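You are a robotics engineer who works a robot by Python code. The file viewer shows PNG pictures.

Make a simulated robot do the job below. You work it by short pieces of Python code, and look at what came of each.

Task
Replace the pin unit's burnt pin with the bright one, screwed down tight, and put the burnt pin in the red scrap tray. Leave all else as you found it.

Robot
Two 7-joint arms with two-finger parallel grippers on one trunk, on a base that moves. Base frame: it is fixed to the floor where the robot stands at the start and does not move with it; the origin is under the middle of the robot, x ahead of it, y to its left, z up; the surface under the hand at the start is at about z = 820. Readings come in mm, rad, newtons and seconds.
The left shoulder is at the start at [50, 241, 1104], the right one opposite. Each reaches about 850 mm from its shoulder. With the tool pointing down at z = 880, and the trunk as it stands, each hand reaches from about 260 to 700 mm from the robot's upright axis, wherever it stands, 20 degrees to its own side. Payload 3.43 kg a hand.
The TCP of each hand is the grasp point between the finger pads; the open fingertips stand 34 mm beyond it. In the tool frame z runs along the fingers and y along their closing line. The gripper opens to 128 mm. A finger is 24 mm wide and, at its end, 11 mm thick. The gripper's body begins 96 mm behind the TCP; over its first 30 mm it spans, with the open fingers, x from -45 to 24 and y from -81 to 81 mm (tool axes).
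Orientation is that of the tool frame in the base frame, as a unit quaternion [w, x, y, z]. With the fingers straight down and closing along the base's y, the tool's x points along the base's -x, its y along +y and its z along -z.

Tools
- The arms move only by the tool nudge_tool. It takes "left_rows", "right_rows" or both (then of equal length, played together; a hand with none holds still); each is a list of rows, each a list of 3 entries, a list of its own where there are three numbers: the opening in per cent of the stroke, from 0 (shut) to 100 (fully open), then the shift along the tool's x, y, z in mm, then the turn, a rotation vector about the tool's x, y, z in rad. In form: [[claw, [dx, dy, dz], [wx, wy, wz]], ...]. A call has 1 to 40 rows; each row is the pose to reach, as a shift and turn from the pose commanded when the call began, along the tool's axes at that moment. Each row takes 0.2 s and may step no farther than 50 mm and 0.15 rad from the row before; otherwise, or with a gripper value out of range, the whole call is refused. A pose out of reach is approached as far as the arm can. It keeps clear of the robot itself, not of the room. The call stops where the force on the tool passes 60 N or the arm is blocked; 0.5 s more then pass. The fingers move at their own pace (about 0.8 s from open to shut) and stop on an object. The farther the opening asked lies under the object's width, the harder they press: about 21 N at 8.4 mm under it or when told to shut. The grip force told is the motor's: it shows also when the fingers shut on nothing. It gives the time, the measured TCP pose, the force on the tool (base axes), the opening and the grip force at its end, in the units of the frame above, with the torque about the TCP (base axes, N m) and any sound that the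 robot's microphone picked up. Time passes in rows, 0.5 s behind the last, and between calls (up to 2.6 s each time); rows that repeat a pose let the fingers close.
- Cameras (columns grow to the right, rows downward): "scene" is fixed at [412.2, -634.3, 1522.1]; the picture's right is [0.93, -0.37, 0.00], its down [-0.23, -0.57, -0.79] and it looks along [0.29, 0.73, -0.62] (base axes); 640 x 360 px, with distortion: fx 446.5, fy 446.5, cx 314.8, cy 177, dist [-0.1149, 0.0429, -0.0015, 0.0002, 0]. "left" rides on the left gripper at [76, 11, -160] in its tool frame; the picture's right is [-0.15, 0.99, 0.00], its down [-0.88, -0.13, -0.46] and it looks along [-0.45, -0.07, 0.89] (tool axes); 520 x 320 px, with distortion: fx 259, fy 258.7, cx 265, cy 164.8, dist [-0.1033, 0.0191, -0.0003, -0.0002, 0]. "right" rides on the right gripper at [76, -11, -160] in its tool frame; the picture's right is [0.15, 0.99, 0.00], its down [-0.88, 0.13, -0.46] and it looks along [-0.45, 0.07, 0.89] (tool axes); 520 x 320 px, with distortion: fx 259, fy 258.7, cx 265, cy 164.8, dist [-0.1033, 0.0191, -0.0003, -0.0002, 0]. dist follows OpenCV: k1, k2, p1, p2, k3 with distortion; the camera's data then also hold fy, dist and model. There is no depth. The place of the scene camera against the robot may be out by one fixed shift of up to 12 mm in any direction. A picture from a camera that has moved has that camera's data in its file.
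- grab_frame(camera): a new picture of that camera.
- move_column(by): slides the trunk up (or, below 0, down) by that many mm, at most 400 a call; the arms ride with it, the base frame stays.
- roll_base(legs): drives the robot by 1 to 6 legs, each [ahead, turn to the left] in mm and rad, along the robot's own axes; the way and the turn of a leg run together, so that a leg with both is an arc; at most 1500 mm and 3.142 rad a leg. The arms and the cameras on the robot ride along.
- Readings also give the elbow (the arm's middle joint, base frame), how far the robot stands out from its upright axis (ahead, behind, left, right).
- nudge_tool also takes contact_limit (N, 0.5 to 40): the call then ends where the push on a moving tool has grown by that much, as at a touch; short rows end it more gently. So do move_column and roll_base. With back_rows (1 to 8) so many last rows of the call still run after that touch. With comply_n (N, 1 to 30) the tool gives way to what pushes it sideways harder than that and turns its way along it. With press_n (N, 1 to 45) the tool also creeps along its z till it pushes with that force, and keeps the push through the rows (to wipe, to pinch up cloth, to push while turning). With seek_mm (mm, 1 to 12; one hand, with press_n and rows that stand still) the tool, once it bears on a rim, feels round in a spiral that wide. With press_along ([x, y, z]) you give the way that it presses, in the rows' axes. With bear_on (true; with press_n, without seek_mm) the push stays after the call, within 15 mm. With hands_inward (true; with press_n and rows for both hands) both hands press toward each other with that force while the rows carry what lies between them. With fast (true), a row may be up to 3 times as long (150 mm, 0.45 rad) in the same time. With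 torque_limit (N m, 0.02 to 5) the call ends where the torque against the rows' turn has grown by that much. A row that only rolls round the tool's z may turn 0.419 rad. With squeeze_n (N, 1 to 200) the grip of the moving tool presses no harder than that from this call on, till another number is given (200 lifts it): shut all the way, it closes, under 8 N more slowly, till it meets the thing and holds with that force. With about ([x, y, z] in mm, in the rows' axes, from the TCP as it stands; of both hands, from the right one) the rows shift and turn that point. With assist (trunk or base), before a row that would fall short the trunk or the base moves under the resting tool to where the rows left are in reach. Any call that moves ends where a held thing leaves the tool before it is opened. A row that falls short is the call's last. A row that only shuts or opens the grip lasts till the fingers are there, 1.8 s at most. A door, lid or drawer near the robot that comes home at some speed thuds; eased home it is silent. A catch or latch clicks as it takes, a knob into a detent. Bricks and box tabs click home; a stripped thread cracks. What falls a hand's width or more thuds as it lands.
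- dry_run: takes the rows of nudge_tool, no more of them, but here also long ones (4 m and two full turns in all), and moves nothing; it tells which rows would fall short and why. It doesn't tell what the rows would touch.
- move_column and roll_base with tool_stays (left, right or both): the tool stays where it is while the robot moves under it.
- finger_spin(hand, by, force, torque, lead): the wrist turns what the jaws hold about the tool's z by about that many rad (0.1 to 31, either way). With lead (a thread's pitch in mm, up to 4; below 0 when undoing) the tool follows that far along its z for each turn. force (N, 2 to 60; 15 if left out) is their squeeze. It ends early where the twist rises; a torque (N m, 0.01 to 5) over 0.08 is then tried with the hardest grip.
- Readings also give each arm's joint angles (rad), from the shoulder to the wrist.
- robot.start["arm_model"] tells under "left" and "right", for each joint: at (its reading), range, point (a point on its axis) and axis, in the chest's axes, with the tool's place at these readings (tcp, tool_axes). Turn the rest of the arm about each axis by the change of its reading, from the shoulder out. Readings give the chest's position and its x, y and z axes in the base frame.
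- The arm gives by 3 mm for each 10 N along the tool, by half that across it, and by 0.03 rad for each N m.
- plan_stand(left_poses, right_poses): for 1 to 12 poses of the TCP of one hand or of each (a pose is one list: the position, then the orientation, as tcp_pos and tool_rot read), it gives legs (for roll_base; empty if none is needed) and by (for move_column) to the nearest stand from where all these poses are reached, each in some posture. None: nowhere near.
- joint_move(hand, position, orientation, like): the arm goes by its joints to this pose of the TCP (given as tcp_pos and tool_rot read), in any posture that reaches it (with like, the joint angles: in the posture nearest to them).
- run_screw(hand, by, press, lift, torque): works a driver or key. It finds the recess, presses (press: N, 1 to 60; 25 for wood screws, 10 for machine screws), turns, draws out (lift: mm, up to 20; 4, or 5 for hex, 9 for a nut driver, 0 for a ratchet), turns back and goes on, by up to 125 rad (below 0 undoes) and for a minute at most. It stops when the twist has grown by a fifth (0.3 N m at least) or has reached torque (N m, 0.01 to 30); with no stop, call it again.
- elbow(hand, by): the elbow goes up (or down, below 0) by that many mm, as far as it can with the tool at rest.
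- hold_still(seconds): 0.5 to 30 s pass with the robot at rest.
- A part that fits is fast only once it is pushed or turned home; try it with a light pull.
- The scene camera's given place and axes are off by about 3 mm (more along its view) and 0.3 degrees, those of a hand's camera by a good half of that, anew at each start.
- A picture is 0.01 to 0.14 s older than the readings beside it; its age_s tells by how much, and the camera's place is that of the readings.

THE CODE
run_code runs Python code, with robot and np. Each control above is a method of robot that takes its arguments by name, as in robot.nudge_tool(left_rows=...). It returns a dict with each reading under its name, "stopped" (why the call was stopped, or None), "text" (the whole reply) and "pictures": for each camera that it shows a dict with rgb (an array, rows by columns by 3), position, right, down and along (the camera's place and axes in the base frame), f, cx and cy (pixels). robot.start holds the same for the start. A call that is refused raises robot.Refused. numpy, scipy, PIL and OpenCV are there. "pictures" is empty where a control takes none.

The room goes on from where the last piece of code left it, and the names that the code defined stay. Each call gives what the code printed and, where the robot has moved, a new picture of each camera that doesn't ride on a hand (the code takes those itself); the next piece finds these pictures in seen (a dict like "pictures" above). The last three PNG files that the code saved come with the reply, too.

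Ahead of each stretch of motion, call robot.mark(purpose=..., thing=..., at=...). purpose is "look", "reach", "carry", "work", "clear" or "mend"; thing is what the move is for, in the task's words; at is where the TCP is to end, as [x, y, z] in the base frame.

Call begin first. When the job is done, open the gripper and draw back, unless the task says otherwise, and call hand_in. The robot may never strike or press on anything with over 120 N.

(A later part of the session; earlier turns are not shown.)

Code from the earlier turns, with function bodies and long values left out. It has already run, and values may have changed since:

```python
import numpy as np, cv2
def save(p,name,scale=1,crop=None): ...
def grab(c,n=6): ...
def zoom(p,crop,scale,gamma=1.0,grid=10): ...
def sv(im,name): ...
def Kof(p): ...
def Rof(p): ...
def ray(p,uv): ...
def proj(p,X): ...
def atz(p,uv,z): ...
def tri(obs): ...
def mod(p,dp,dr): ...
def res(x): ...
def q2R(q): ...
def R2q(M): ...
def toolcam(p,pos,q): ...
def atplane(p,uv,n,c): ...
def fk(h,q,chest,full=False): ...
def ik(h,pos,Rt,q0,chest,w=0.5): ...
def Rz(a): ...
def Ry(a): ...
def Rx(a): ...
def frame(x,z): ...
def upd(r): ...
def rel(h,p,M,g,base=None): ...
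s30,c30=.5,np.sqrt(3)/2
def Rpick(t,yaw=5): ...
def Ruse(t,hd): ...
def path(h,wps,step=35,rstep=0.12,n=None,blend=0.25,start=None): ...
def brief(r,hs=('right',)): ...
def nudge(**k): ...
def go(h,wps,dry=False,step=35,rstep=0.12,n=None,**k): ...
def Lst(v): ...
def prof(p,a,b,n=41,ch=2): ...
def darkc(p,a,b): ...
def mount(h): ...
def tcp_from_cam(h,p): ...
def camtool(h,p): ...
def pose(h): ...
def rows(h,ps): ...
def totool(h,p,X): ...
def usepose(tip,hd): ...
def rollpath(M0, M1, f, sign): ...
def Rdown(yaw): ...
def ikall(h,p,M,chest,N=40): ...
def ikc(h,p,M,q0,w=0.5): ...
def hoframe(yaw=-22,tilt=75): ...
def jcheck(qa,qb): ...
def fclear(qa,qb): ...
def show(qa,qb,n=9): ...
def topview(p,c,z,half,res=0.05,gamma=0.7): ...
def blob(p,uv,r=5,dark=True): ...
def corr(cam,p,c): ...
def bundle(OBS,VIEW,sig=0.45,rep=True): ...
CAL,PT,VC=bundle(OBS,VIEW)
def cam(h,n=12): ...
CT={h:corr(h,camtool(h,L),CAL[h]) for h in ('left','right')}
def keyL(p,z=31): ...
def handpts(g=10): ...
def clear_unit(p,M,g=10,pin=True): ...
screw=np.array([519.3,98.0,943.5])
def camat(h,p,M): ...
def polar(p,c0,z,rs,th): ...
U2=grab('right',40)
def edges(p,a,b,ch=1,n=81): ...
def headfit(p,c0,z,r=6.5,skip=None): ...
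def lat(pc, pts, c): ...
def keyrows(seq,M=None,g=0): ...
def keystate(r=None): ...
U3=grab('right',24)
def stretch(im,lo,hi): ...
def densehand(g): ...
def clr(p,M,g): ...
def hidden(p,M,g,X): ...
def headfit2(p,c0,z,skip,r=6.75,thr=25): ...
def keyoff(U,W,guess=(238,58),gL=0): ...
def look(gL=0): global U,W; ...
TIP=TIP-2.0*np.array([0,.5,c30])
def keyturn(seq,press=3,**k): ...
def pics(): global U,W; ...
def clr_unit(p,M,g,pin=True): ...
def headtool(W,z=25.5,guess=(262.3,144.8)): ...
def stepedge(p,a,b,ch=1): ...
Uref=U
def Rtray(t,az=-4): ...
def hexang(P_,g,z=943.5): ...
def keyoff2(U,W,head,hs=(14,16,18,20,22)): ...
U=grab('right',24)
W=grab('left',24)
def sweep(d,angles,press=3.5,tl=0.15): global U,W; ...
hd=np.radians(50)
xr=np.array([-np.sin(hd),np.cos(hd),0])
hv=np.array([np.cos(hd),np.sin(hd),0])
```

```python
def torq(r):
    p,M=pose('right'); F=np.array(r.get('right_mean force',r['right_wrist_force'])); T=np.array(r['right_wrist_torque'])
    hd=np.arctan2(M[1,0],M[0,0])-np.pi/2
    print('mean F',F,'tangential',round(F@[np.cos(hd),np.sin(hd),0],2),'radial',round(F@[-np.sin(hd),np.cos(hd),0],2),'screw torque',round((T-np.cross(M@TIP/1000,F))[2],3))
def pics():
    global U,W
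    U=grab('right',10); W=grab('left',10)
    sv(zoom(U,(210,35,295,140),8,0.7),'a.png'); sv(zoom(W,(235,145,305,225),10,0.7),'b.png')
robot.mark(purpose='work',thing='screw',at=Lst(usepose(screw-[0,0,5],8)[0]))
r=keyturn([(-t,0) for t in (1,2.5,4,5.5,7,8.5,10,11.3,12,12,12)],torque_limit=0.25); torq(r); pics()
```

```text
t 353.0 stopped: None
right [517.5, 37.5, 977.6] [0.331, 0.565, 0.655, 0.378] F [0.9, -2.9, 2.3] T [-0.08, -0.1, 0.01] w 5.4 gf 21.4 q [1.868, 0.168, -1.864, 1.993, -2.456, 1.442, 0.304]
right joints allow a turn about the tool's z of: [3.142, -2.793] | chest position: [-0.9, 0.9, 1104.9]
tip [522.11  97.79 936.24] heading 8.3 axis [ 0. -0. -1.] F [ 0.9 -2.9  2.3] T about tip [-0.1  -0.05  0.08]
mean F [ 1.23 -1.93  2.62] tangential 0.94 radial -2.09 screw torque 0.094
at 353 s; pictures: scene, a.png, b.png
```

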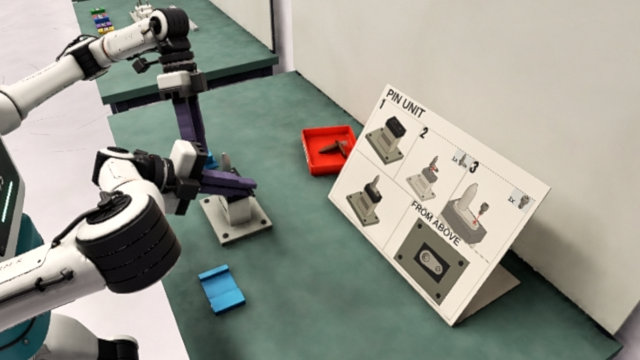

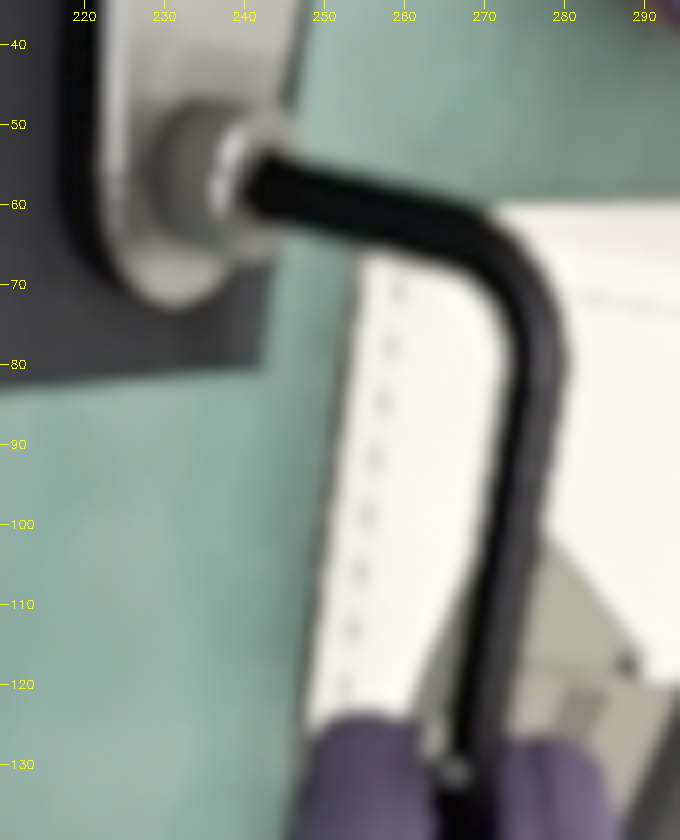

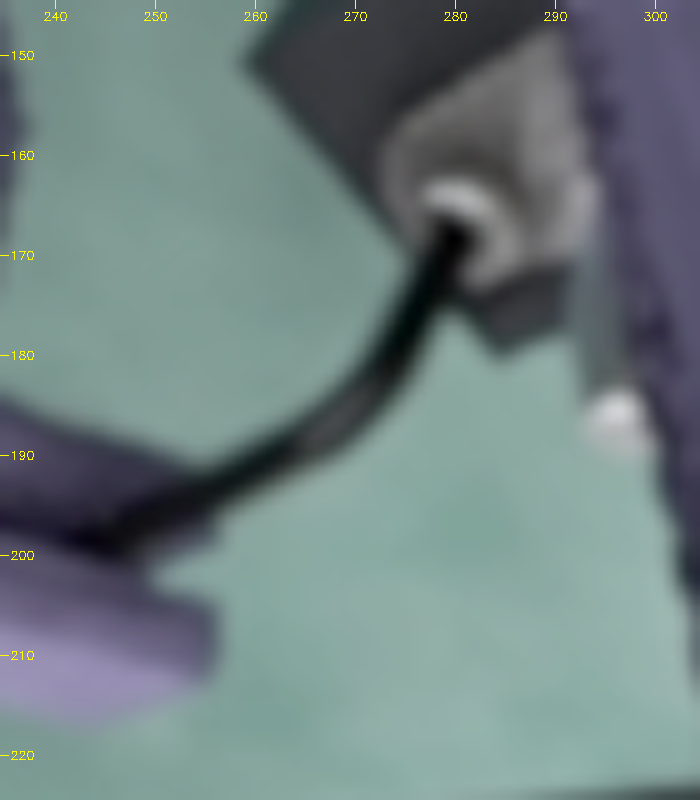

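```python
robot.mark(purpose='work',thing='screw',at=Lst(usepose(screw-[0,0,5],-4)[0]))
r=keyturn([(-t,0) for t in (1,2.5,4,5.5,7,8.5,10,11.3,12,12,12)],torque_limit=0.3); torq(r); pics()
```

```text
t 355.5 stopped: None
right [505.6, 40.5, 977.1] [0.372, 0.632, 0.589, 0.341] F [2.4, -3.6, 4.4] T [-0.23, -0.11, 0.03] w 5.4 gf 21.5 q [1.848, 0.014, -1.829, 1.895, -2.358, 1.677, 0.429]
right joints allow a turn about the tool's z of: [2.967, -2.793] | chest position: [-0.8, 0.9, 1104.9]
tip [524.6   97.38 936.49] heading -4.1 axis [ 0.01 -0.01 -1.  ] F [ 2.4 -3.6  4.4] T about tip [-0.33  0.07  0.23]
mean F [ 1.9  -3.62  2.93] tangential 2.15 radial -3.48 screw torque 0.205
at 356 s; pictures: scene, a.png, b.png
```

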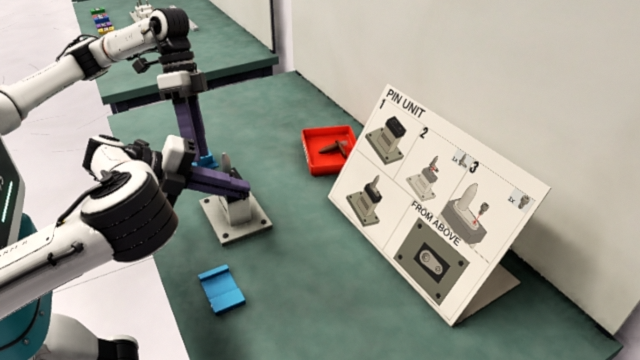

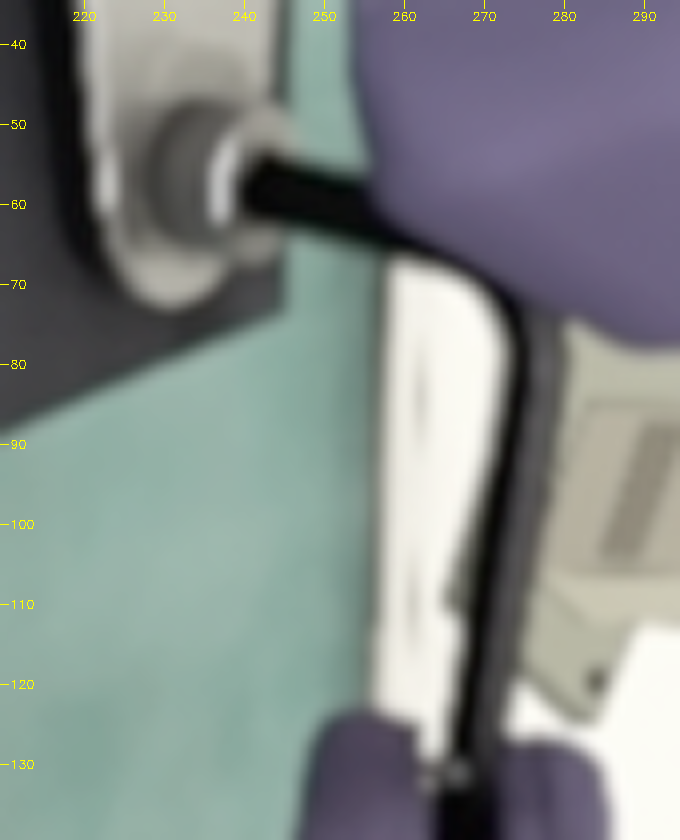

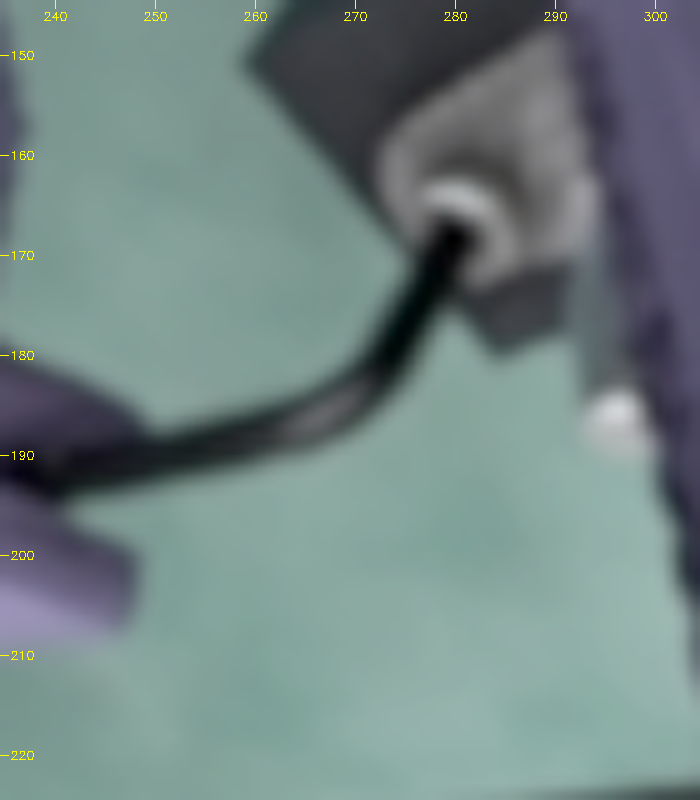

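```python
TIP=TIP-2.8*np.array([0,.5,c30])
p,M=pose('right'); print(p+M@TIP)
hd=np.radians(-4); xr=np.array([-np.sin(hd),np.cos(hd),0]); hv=np.array([np.cos(hd),np.sin(hd),0])
d=-0.8*xr+0.5*hv
seq=[(d*.6+[0,0,0.4],1.5),(d+[0,0,1],3),(d+[0,0,3.5],3.5),(d+[0,0,7],3.5),(d+[0,0,10],4)]+[(d+[0,0,z],t) for z,t in ((11.5,7),(12,12),(12,18.5),(12,25),(12,31.5),(12,38),(12,44.5),(12,51),(12,57),(11.5,61.5),(10.5,64),(10,65))]
robot.mark(purpose='work',thing='screw',at=Lst(usepose(screw+[0,0,3],61)[0]))
nudge(right_rows=keyrows(seq,M),about=Lst(TIP)); keystate()
U=grab('right',30); W=grab('left',30)
sv(zoom(U,(210,35,288,90),13,0.7),'a.png'); sv(zoom(W,(252,148,302,198),16,0.7),'b.png')
```

```text
[521.81  97.58 936.46]
t 359.3 stopped: None
right [565.3, 59.7, 986.5] [0.127, 0.216, 0.837, 0.487] F [-0.1, 0.1, 0.1] T [-0.01, -0.01, 0.02] w 5.4 gf 20.8 q [2.135, 0.333, -2.34, 1.696, -2.084, -0.07, -0.548]
right joints allow a turn about the tool's z of: [3.84, -3.142] | chest position: [-0.1, 1.0, 1104.0]
tip [519.18  99.56 944.82] heading 61.0 axis [ 0.01  0.01 -1.  ] F [-0.1  0.1  0.1] T about tip [-0.02 -0.02  0.02]
at 359 s; pictures: scene, a.png, b.png
```

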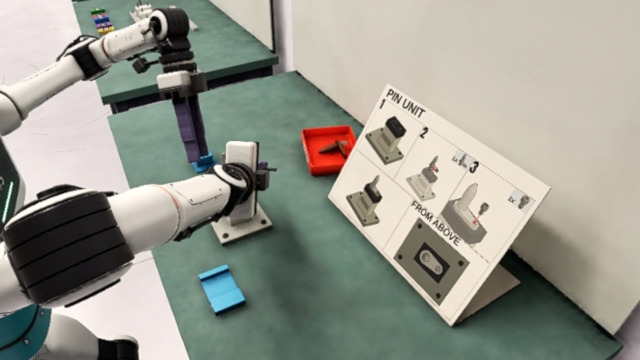

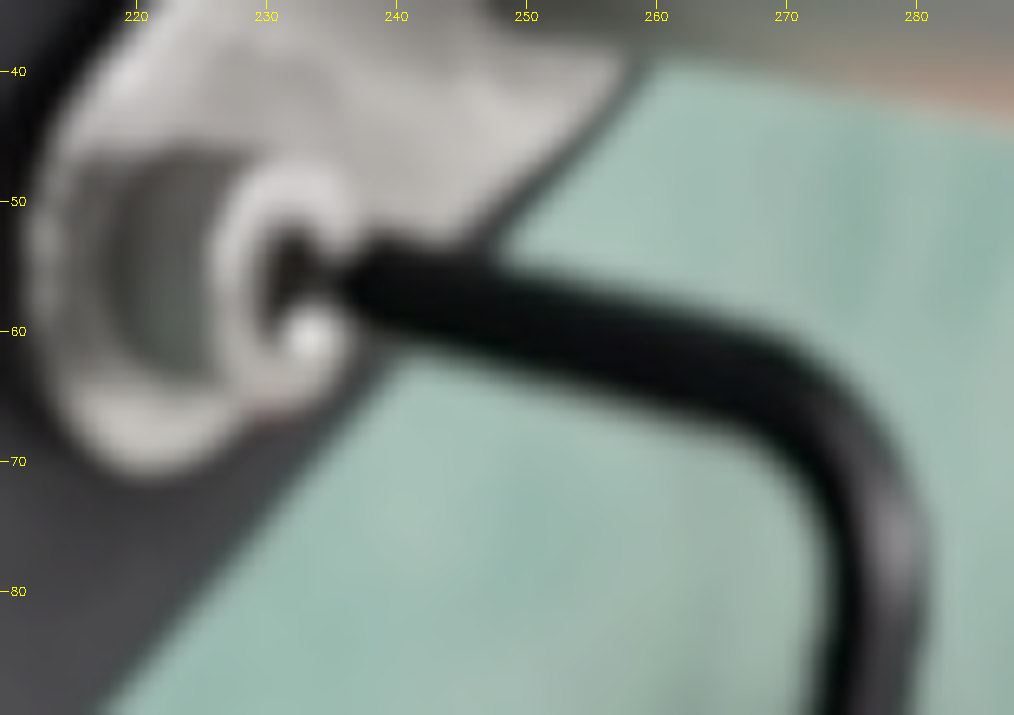

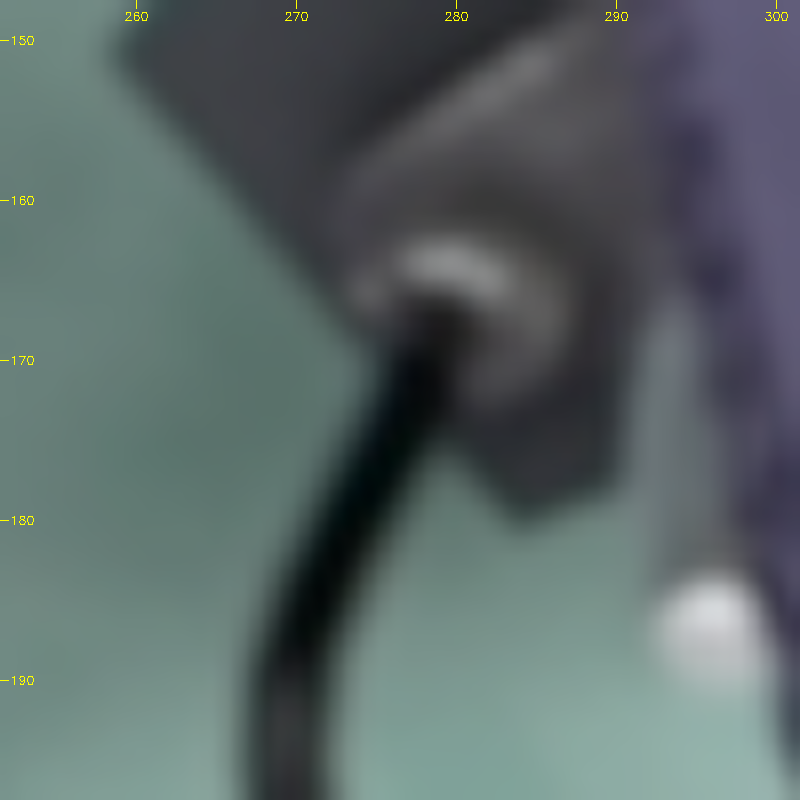

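```python
hL=atz(corr('left',W,CAL['left']),(280.1,167.8),943.5)
off=keyoff2(U,W,(231.7,56.6),hs=(12,14,16,18,20))
hd=np.radians(61); xr=np.array([-np.sin(hd),np.cos(hd),0]); hv=np.array([np.cos(hd),np.sin(hd),0])
d=np.r_[-off,0]-0.6*xr; print(d)
robot.mark(purpose='work',thing='screw',at=Lst(pose('right')[0]+d+[0,0,-8.5]))
seq=[(d+[0,0,-z],0) for z in (0.5,1.5,2.5,3.3,4.1,4.9,5.7,6.5,7.3,8.1,8.9,9.7,10.5,11.3)]
nudge(right_rows=keyrows(seq),contact_limit=3); keystate()
U=grab('right',24); W=grab('left',24)
sv(zoom(U,(210,35,288,90),13,0.7),'a.png'); sv(zoom(W,(252,148,302,198),16,0.7),'b.png')
```

```text
latR [0.42 0.33 0.24] latL [-0.75 -0.56 -0.35 -0.31 -0.3 ] key minus screw [-0.48 -0.11]
[ 1.01 -0.18  0.  ]
t 362.2 stopped: None
right [567.3, 60.6, 978.7] [0.126, 0.217, 0.835, 0.489] F [0.5, -0.6, 1.7] T [0.07, 0.08, -0.03] w 5.4 gf 21.2 q [2.089, 0.351, -2.311, 1.693, -2.096, -0.047, -0.574]
right joints allow a turn about the tool's z of: [3.84, -3.142] | chest position: [-0.2, 0.9, 1104.0]
tip [520.45  98.53 935.18] heading 60.8 axis [ 0.    0.01 -1.  ] F [ 0.5 -0.6  1.7] T about tip [ 0.03  0.02 -0.04]
at 362 s; pictures: scene, c.png, a.png, b.png
```

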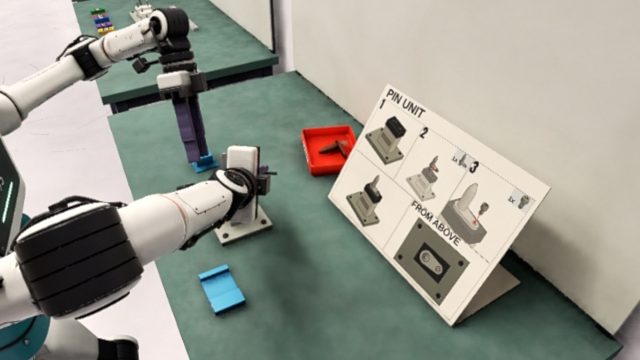

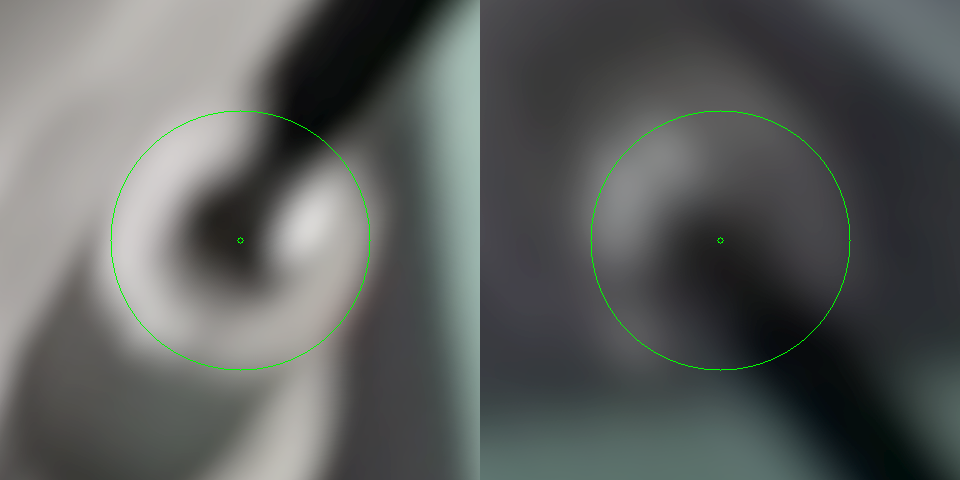

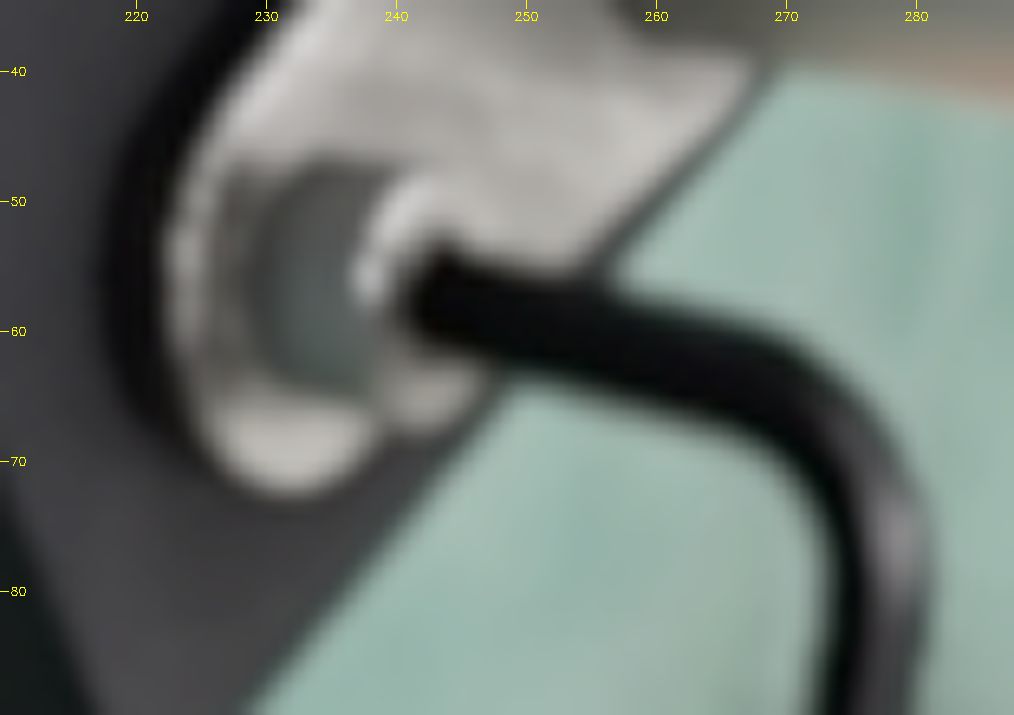

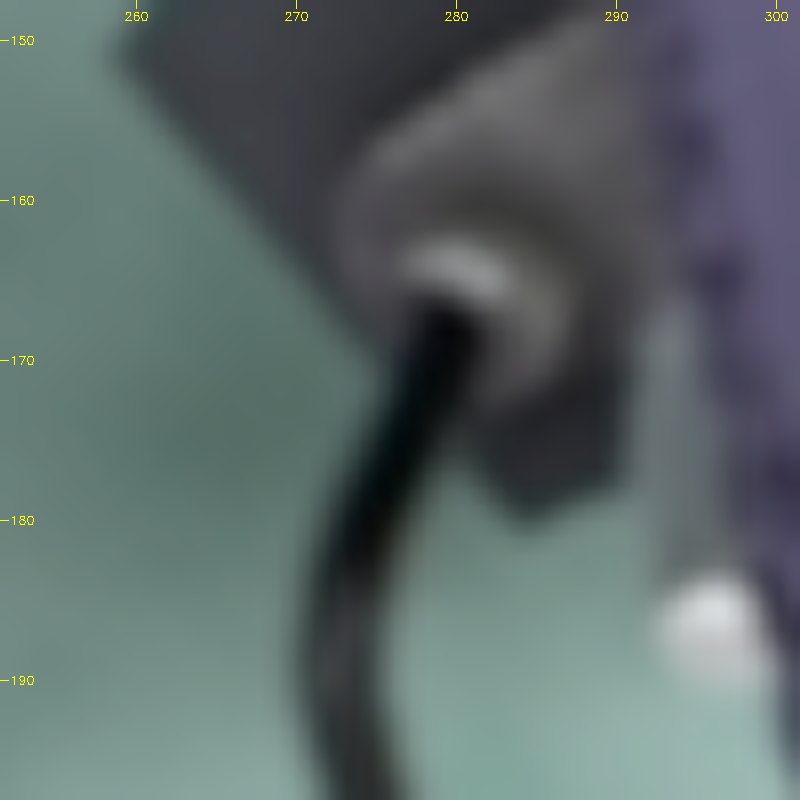

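```python
robot.mark(purpose='work',thing='screw',at=Lst(usepose(screw-[0,0,5],46)[0]))
r=keyturn([(-t,-1.0*min(1,t/15)) for t in (1,2.7,4.5,6.3,8.1,9.9,11.7,13.3,14.4,15,15,15)],torque_limit=0.4); torq(r); pics()
```

```text
t 364.8 stopped: None
right [555.4, 49.8, 977.3] [0.19, 0.321, 0.8, 0.47] F [1.6, 0.8, 3.1] T [-0.03, -0.1, 0.06] w 5.4 gf 21.1 q [1.808, 0.513, -1.885, 1.89, -2.419, 0.55, -0.387]
right joints allow a turn about the tool's z of: [4.887, -3.316] | chest position: [-0.2, 1.1, 1104.0]
tip [522.04  98.81 934.85] heading 46.1 axis [ 0.01  0.01 -1.  ] F [1.6 0.8 3.1] T about tip [-0.22 -0.14  0.17]
mean F [1.97 1.97 2.72] tangential 2.79 radial -0.05 screw torque 0.224
at 365 s; pictures: scene, a.png, b.png
```

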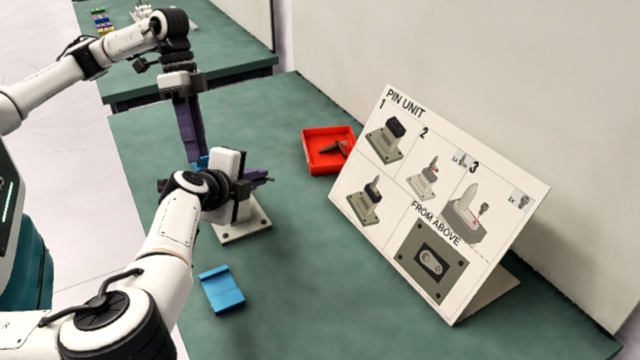

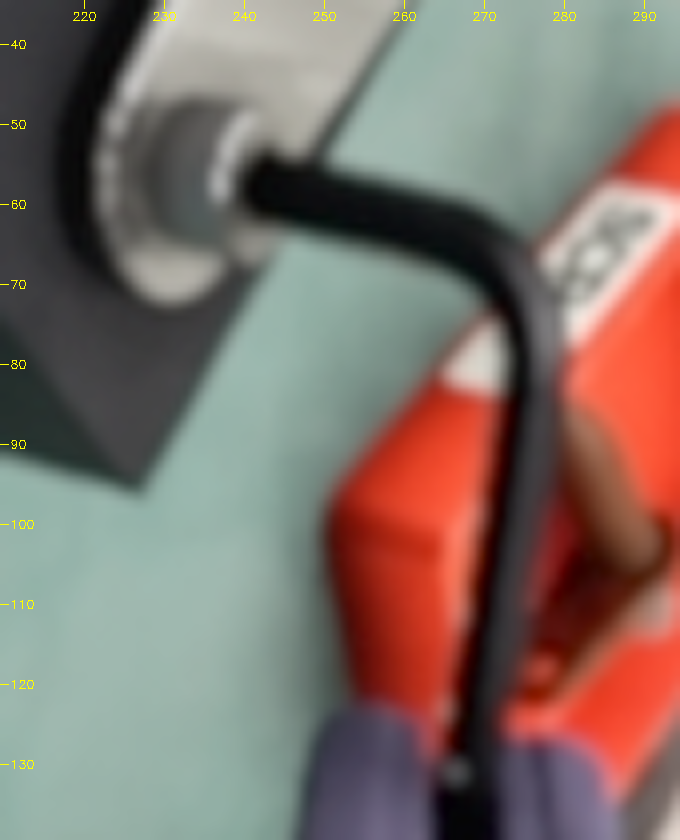

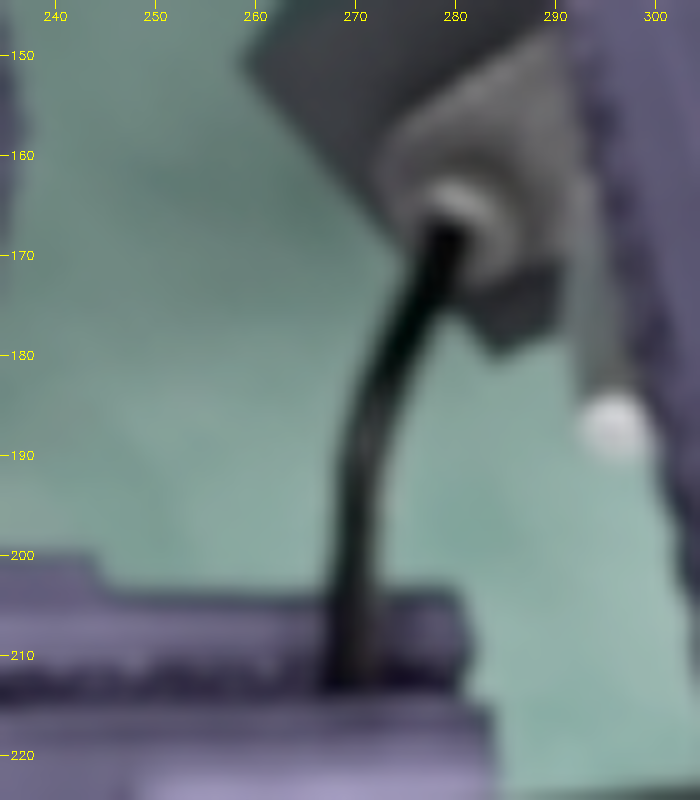

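```python
robot.mark(purpose='work',thing='screw',at=Lst(usepose(screw-[0,0,5],31)[0]))
r=keyturn([(-t,-0.6*min(1,t/15)) for t in (1,2.7,4.5,6.3,8.1,9.9,11.7,13.3,14.4,15,15,15)],torque_limit=0.4); torq(r); pics()
```

```text
t 367.4 stopped: None
right [541.3, 42.7, 978.4] [0.252, 0.422, 0.751, 0.442] F [4.3, 3.2, 3.1] T [-0.08, -0.09, 0.01] w 5.4 gf 20.9 q [1.742, 0.45, -1.791, 2.009, -2.583, 0.972, -0.113]
right joints allow a turn about the tool's z of: [4.014, -4.014] | chest position: [-0.0, 1.2, 1104.0]
tip [521.99  98.7  935.94] heading 31.2 axis [ 0.02  0.01 -1.  ] F [4.3 3.2 3.1] T about tip [-0.39  0.03  0.32]
mean F [3.52 3.62 2.73] tangential 4.89 radial 1.27 screw torque 0.281
at 367 s; pictures: scene, a.png, b.png
```

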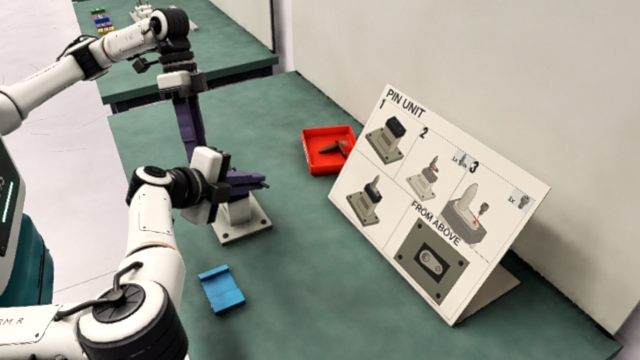

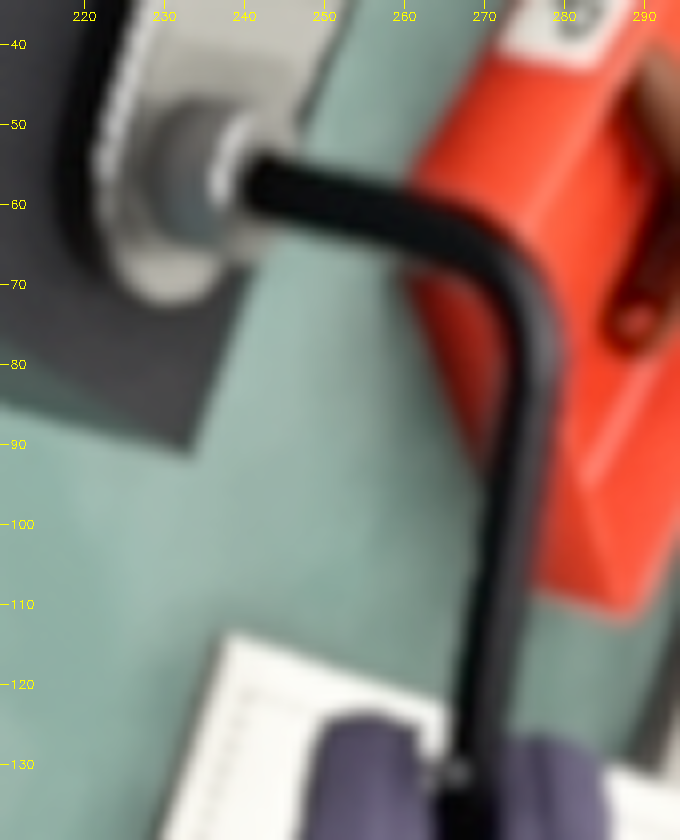

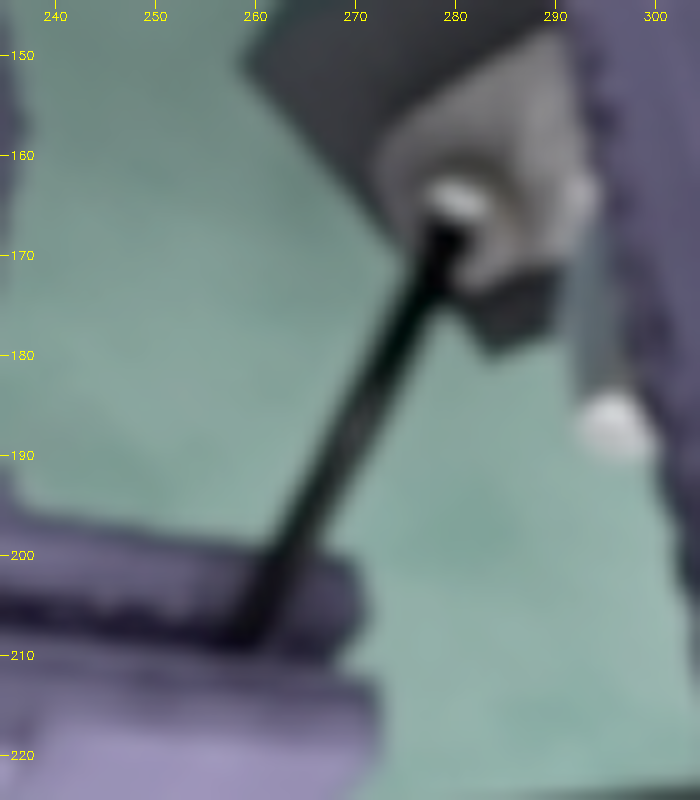

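```python
def keyturn2(total,lead,radial,press=3,tl=0.45):
    M=pose('right')[1]; hd=np.arctan2(M[1,0],M[0,0])-np.pi/2; n=int(abs(total)/1.9)+2
    f=np.cumsum(np.r_[.5,np.ones(n-2),.5]); f=np.r_[f/f[-1],1,1]; sq=[]
    for x in f:
        a=hd+np.radians(total*x); sq.append((lead*x*np.array([np.cos(a),np.sin(a),0])+radial*x*np.array([-np.sin(a),np.cos(a),0]),total*x))
    r=nudge(right_rows=keyrows(sq,M),about=Lst(TIP),press_n=press,press_along=[float(a) for a in M.T@[0,0,-1]],torque_limit=tl); keystate(); torq(r); return r
robot.mark(purpose='work',thing='screw',at=Lst(usepose(screw-[0,0,5],3)[0]))
r=keyturn2(-28,-0.5,0.3); pics()
```

```text
t 371.2 stopped: None
right [513.6, 39.4, 978.2] [0.353, 0.588, 0.63, 0.365] F [3.8, 0.3, 4.3] T [-0.23, -0.06, 0.19] w 5.5 gf 20.9 q [1.721, 0.134, -1.733, 1.963, -2.525, 1.641, 0.237]
right joints allow a turn about the tool's z of: [3.142, -3.491] | chest position: [-0.0, 0.9, 1104.0]
tip [523.42  97.08 936.53] heading 3.4 axis [ 0.02 -0.01 -1.  ] F [3.8 0.3 4.3] T about tip [-0.5   0.14  0.41]
mean F [5.49 1.05 2.76] tangential 5.54 radial 0.73 screw torque 0.504
at 371 s; pictures: scene, a.png, b.png
```

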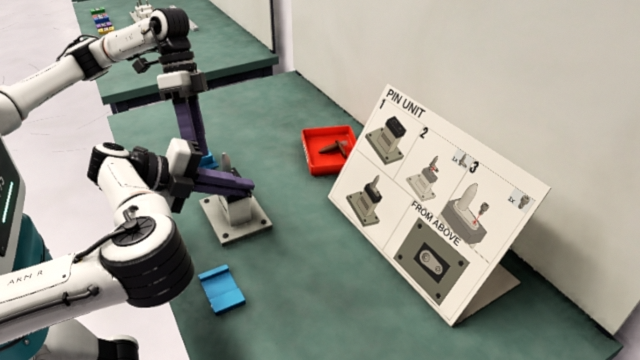

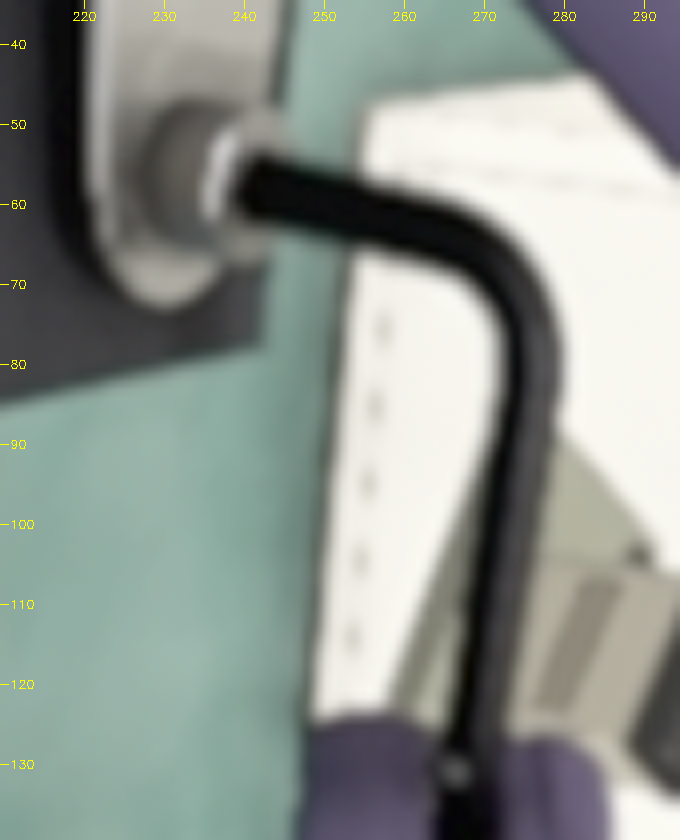

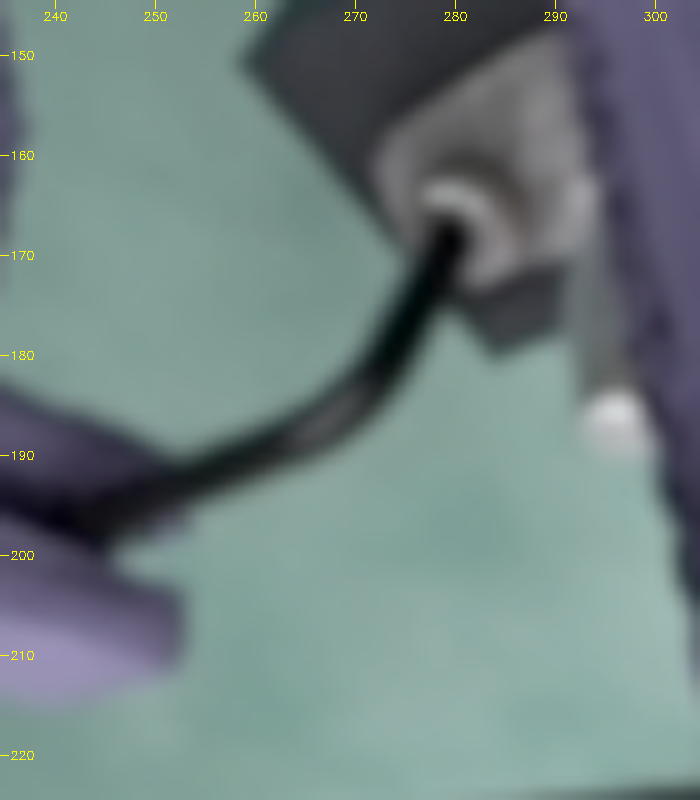

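```python
import inspect
keystate()
p,M=pose('right'); tip=p+M@TIP
robot.mark(purpose='work',thing='screw of the pin unit',at=Lst(tip+Rz(-8)@(p-tip)))
r=keyturn2(-8,0.1,0,press=3,tl=0.3)
pics()
```

```text
tip [523.42  97.08 936.53] heading 3.4 axis [ 0.02 -0.01 -1.  ] F [3.8 0.3 4.3] T about tip [-0.5   0.14  0.41]
t 373.1 stopped: None
right [504.5, 39.1, 979.2] [0.376, 0.631, 0.587, 0.34] F [4.3, 1.4, 2.2] T [-0.27, -0.06, 0.22] w 5.5 gf 21.1 q [1.709, 0.035, -1.716, 1.888, -2.477, 1.787, 0.316]
right joints allow a turn about the tool's z of: [2.967, -3.316] | chest position: [0.1, 1.0, 1104.0]
tip [522.66  97.27 936.53] heading -4.6 axis [ 0.01 -0.01 -1.  ] F [4.3 1.4 2.2] T about tip [-0.45  0.16  0.44]
mean F [5.15 0.7  3.59] tangential 5.08 radial 1.11 screw torque 0.503
at 373 s; pictures: scene, a.png, b.png
```

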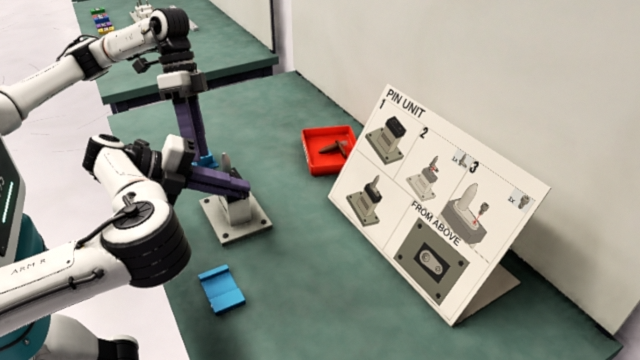

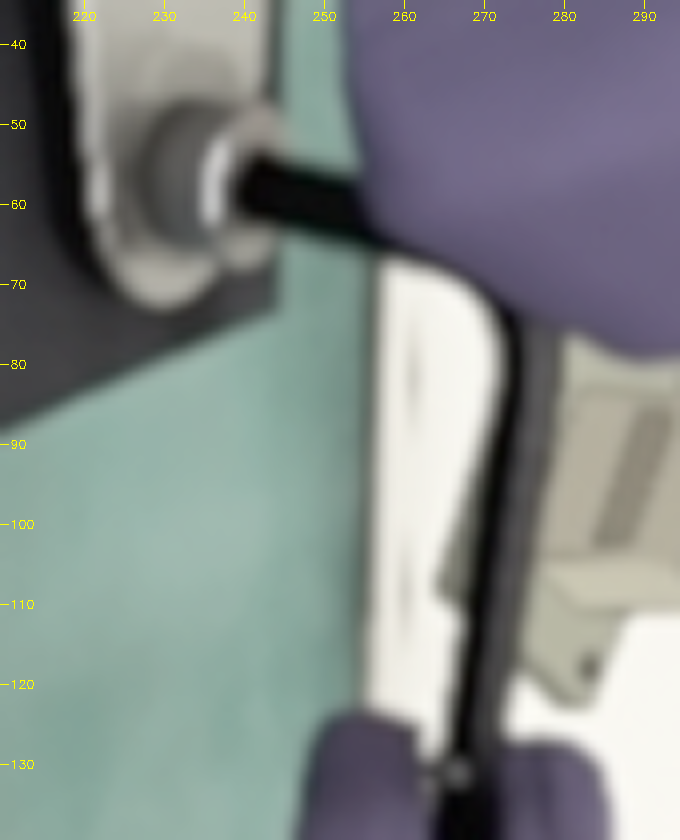

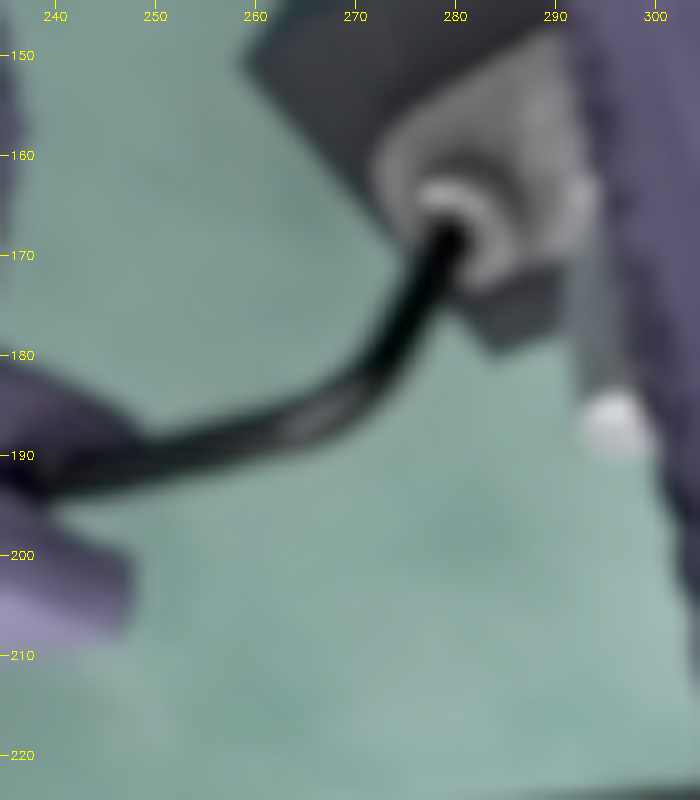

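```python
g=robot.grab_frame(camera='right'); print(g.keys()); print(g['text'])
out=[]
for k,v in list(globals().items()):
    if isinstance(v,dict) and 'rgb' in v and v['rgb'].shape[1]==520:
        out.append((k,Lst(v['position'])))
print(out)
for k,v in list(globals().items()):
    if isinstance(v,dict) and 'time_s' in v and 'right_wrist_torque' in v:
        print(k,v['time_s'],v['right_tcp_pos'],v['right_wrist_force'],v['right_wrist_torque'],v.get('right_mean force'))
print(r['text'])
```

```text
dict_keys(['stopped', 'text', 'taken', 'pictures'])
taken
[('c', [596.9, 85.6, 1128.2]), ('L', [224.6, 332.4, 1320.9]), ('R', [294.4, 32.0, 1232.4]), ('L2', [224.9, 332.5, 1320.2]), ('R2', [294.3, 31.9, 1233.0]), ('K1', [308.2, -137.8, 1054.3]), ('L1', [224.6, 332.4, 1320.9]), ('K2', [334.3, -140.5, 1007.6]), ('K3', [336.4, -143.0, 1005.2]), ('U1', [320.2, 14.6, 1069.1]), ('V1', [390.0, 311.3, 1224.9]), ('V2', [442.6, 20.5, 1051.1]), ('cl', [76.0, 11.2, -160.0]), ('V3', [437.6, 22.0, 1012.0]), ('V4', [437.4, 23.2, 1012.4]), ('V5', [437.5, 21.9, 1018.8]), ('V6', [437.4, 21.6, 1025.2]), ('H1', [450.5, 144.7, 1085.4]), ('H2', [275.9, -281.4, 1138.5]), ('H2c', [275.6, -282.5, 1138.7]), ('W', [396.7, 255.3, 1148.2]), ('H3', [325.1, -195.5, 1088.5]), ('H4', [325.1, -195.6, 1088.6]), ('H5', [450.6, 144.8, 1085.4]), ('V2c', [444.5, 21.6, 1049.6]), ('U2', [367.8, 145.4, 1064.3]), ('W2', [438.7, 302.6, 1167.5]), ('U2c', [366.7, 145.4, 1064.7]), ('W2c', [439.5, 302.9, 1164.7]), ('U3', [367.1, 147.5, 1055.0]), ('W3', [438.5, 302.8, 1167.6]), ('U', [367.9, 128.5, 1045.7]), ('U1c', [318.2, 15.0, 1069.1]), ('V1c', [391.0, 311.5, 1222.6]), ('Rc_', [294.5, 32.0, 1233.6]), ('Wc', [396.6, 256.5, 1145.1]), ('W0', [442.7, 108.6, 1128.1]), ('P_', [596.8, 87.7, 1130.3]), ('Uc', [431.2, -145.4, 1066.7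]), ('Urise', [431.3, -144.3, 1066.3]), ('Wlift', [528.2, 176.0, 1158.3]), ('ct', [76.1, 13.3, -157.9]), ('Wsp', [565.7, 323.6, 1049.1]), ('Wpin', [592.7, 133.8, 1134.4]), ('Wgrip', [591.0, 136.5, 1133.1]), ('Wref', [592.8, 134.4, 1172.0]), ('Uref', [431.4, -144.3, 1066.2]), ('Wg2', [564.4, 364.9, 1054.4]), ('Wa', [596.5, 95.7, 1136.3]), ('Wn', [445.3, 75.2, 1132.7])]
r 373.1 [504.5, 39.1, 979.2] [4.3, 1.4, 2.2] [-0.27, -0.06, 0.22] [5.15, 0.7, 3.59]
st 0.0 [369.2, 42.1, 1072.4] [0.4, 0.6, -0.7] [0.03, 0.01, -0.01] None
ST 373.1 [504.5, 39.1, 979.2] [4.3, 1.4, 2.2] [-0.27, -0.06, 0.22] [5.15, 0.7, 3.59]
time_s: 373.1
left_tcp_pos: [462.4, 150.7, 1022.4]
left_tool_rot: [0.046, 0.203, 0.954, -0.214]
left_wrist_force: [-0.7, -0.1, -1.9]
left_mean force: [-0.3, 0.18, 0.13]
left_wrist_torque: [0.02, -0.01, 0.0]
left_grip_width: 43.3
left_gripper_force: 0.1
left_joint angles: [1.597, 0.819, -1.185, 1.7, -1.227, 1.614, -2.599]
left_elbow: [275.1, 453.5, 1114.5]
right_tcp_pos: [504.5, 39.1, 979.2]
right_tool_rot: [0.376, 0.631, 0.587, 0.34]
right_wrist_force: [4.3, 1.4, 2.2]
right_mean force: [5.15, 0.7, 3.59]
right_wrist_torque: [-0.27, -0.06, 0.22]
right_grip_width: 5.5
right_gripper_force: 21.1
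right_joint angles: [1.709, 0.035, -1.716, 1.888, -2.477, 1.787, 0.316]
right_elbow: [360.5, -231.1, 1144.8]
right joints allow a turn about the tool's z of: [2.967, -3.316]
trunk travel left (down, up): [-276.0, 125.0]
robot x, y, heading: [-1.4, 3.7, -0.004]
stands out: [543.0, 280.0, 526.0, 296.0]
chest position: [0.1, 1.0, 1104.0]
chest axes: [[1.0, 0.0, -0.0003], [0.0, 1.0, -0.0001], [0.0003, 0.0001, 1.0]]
at 373 s; pictures: none, as the robot has not moved
```

```python
ims=[zoom(p,(215,40,300,180),4,0.7) for p in (U2,U3,Uref,U)]
sv(np.hstack(ims),'a.png')
def kp(p):
    for nm,P in (('corner',[58.8,0,16.5]),('tip',TIP),('mid',[30,0,16.5]),('grip',[12,0,16.5])):
        print(nm,proj(CT['right'],np.array(P,float)))
kp(U)
Ts=[]
r2=upd(robot.hold_still(seconds=1.0)); brief(r2); torq(r2)
```

```text
corner [278.39  65.61]
tip [234.3   57.01]
mid [271.52 108.2 ]
grip [267.64 132.28]
t 374.1 stopped: None
right [504.4, 39.1, 979.0] [0.376, 0.633, 0.586, 0.339] F [4.1, 1.6, 2.7] T [-0.25, -0.08, 0.16] w 5.5 gf 21.1 q [1.709, 0.035, -1.714, 1.888, -2.475, 1.787, 0.318]
chest position: [0.2, 1.0, 1104.0]
mean F [4.67 1.55 1.8 ] tangential 4.53 radial 1.93 screw torque 0.402
at 374 s; pictures: scene, a.png
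```

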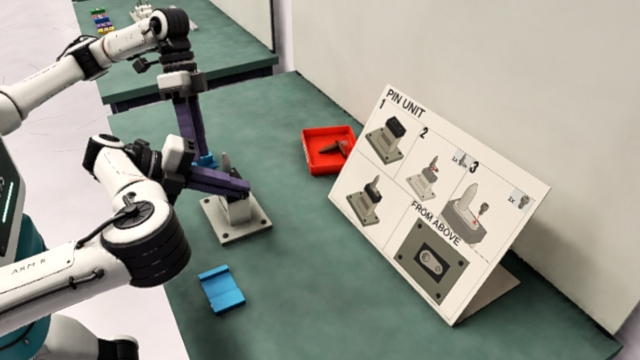

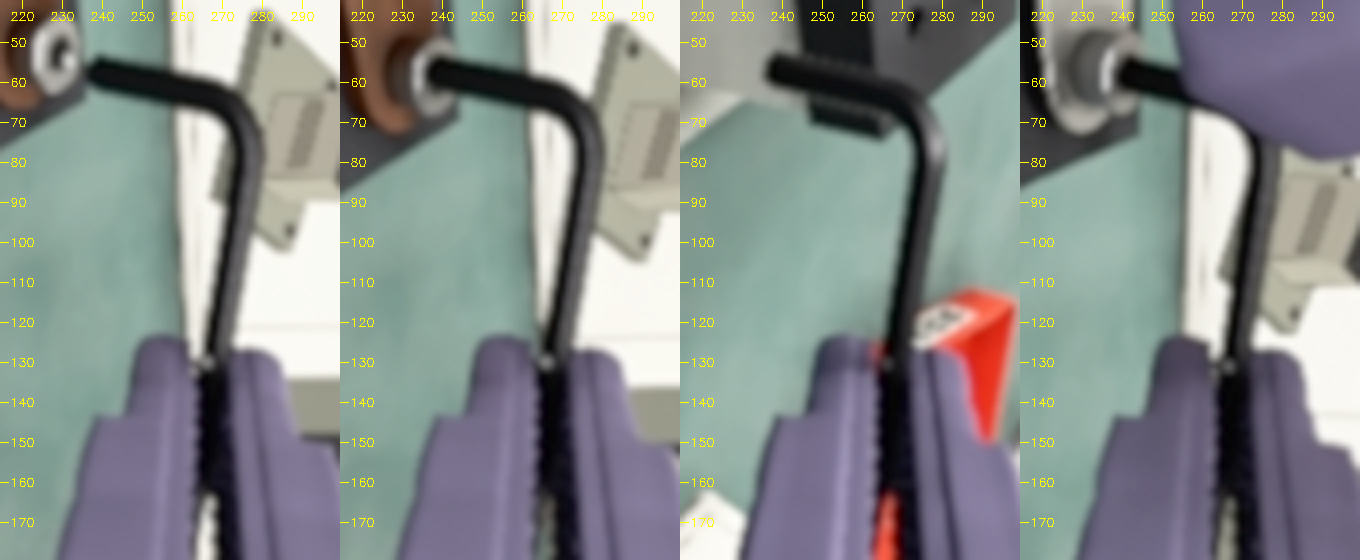

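```python
p,M=pose('right'); tip=p+M@TIP
robot.mark(purpose='clear',thing='hex key out of the screw',at=Lst(tip+Rz(4)@(p-tip)+[0,0,16]))
seq=[((0,0,0),1.5),((0,0.2,0),3.2),((0,0.3,1),4),((0,0.3,4),4),((0,0.3,8),4),((0,0.3,12),4),((0,0.3,16),4)]
r=nudge(right_rows=keyrows(seq,M),about=Lst(TIP),contact_limit=8); keystate()
pics()
```

```text
t 376.0 stopped: None
right [505.7, 40.2, 994.4] [0.363, 0.615, 0.606, 0.351] F [-0.2, 0.7, -0.3] T [0.01, 0.02, -0.04] w 5.4 gf 21.1 q [1.785, 0.079, -1.733, 1.929, -2.426, 1.696, 0.307]
right joints allow a turn about the tool's z of: [3.142, -3.665] | chest position: [-0.2, 0.8, 1105.3]
tip [519.58  96.55 951.61] heading -1.1 axis [ 0.01 -0.01 -1.  ] F [-0.2  0.7 -0.3] T about tip [-0.    0.01 -0.06]
at 376 s; pictures: scene, a.png, b.png
```

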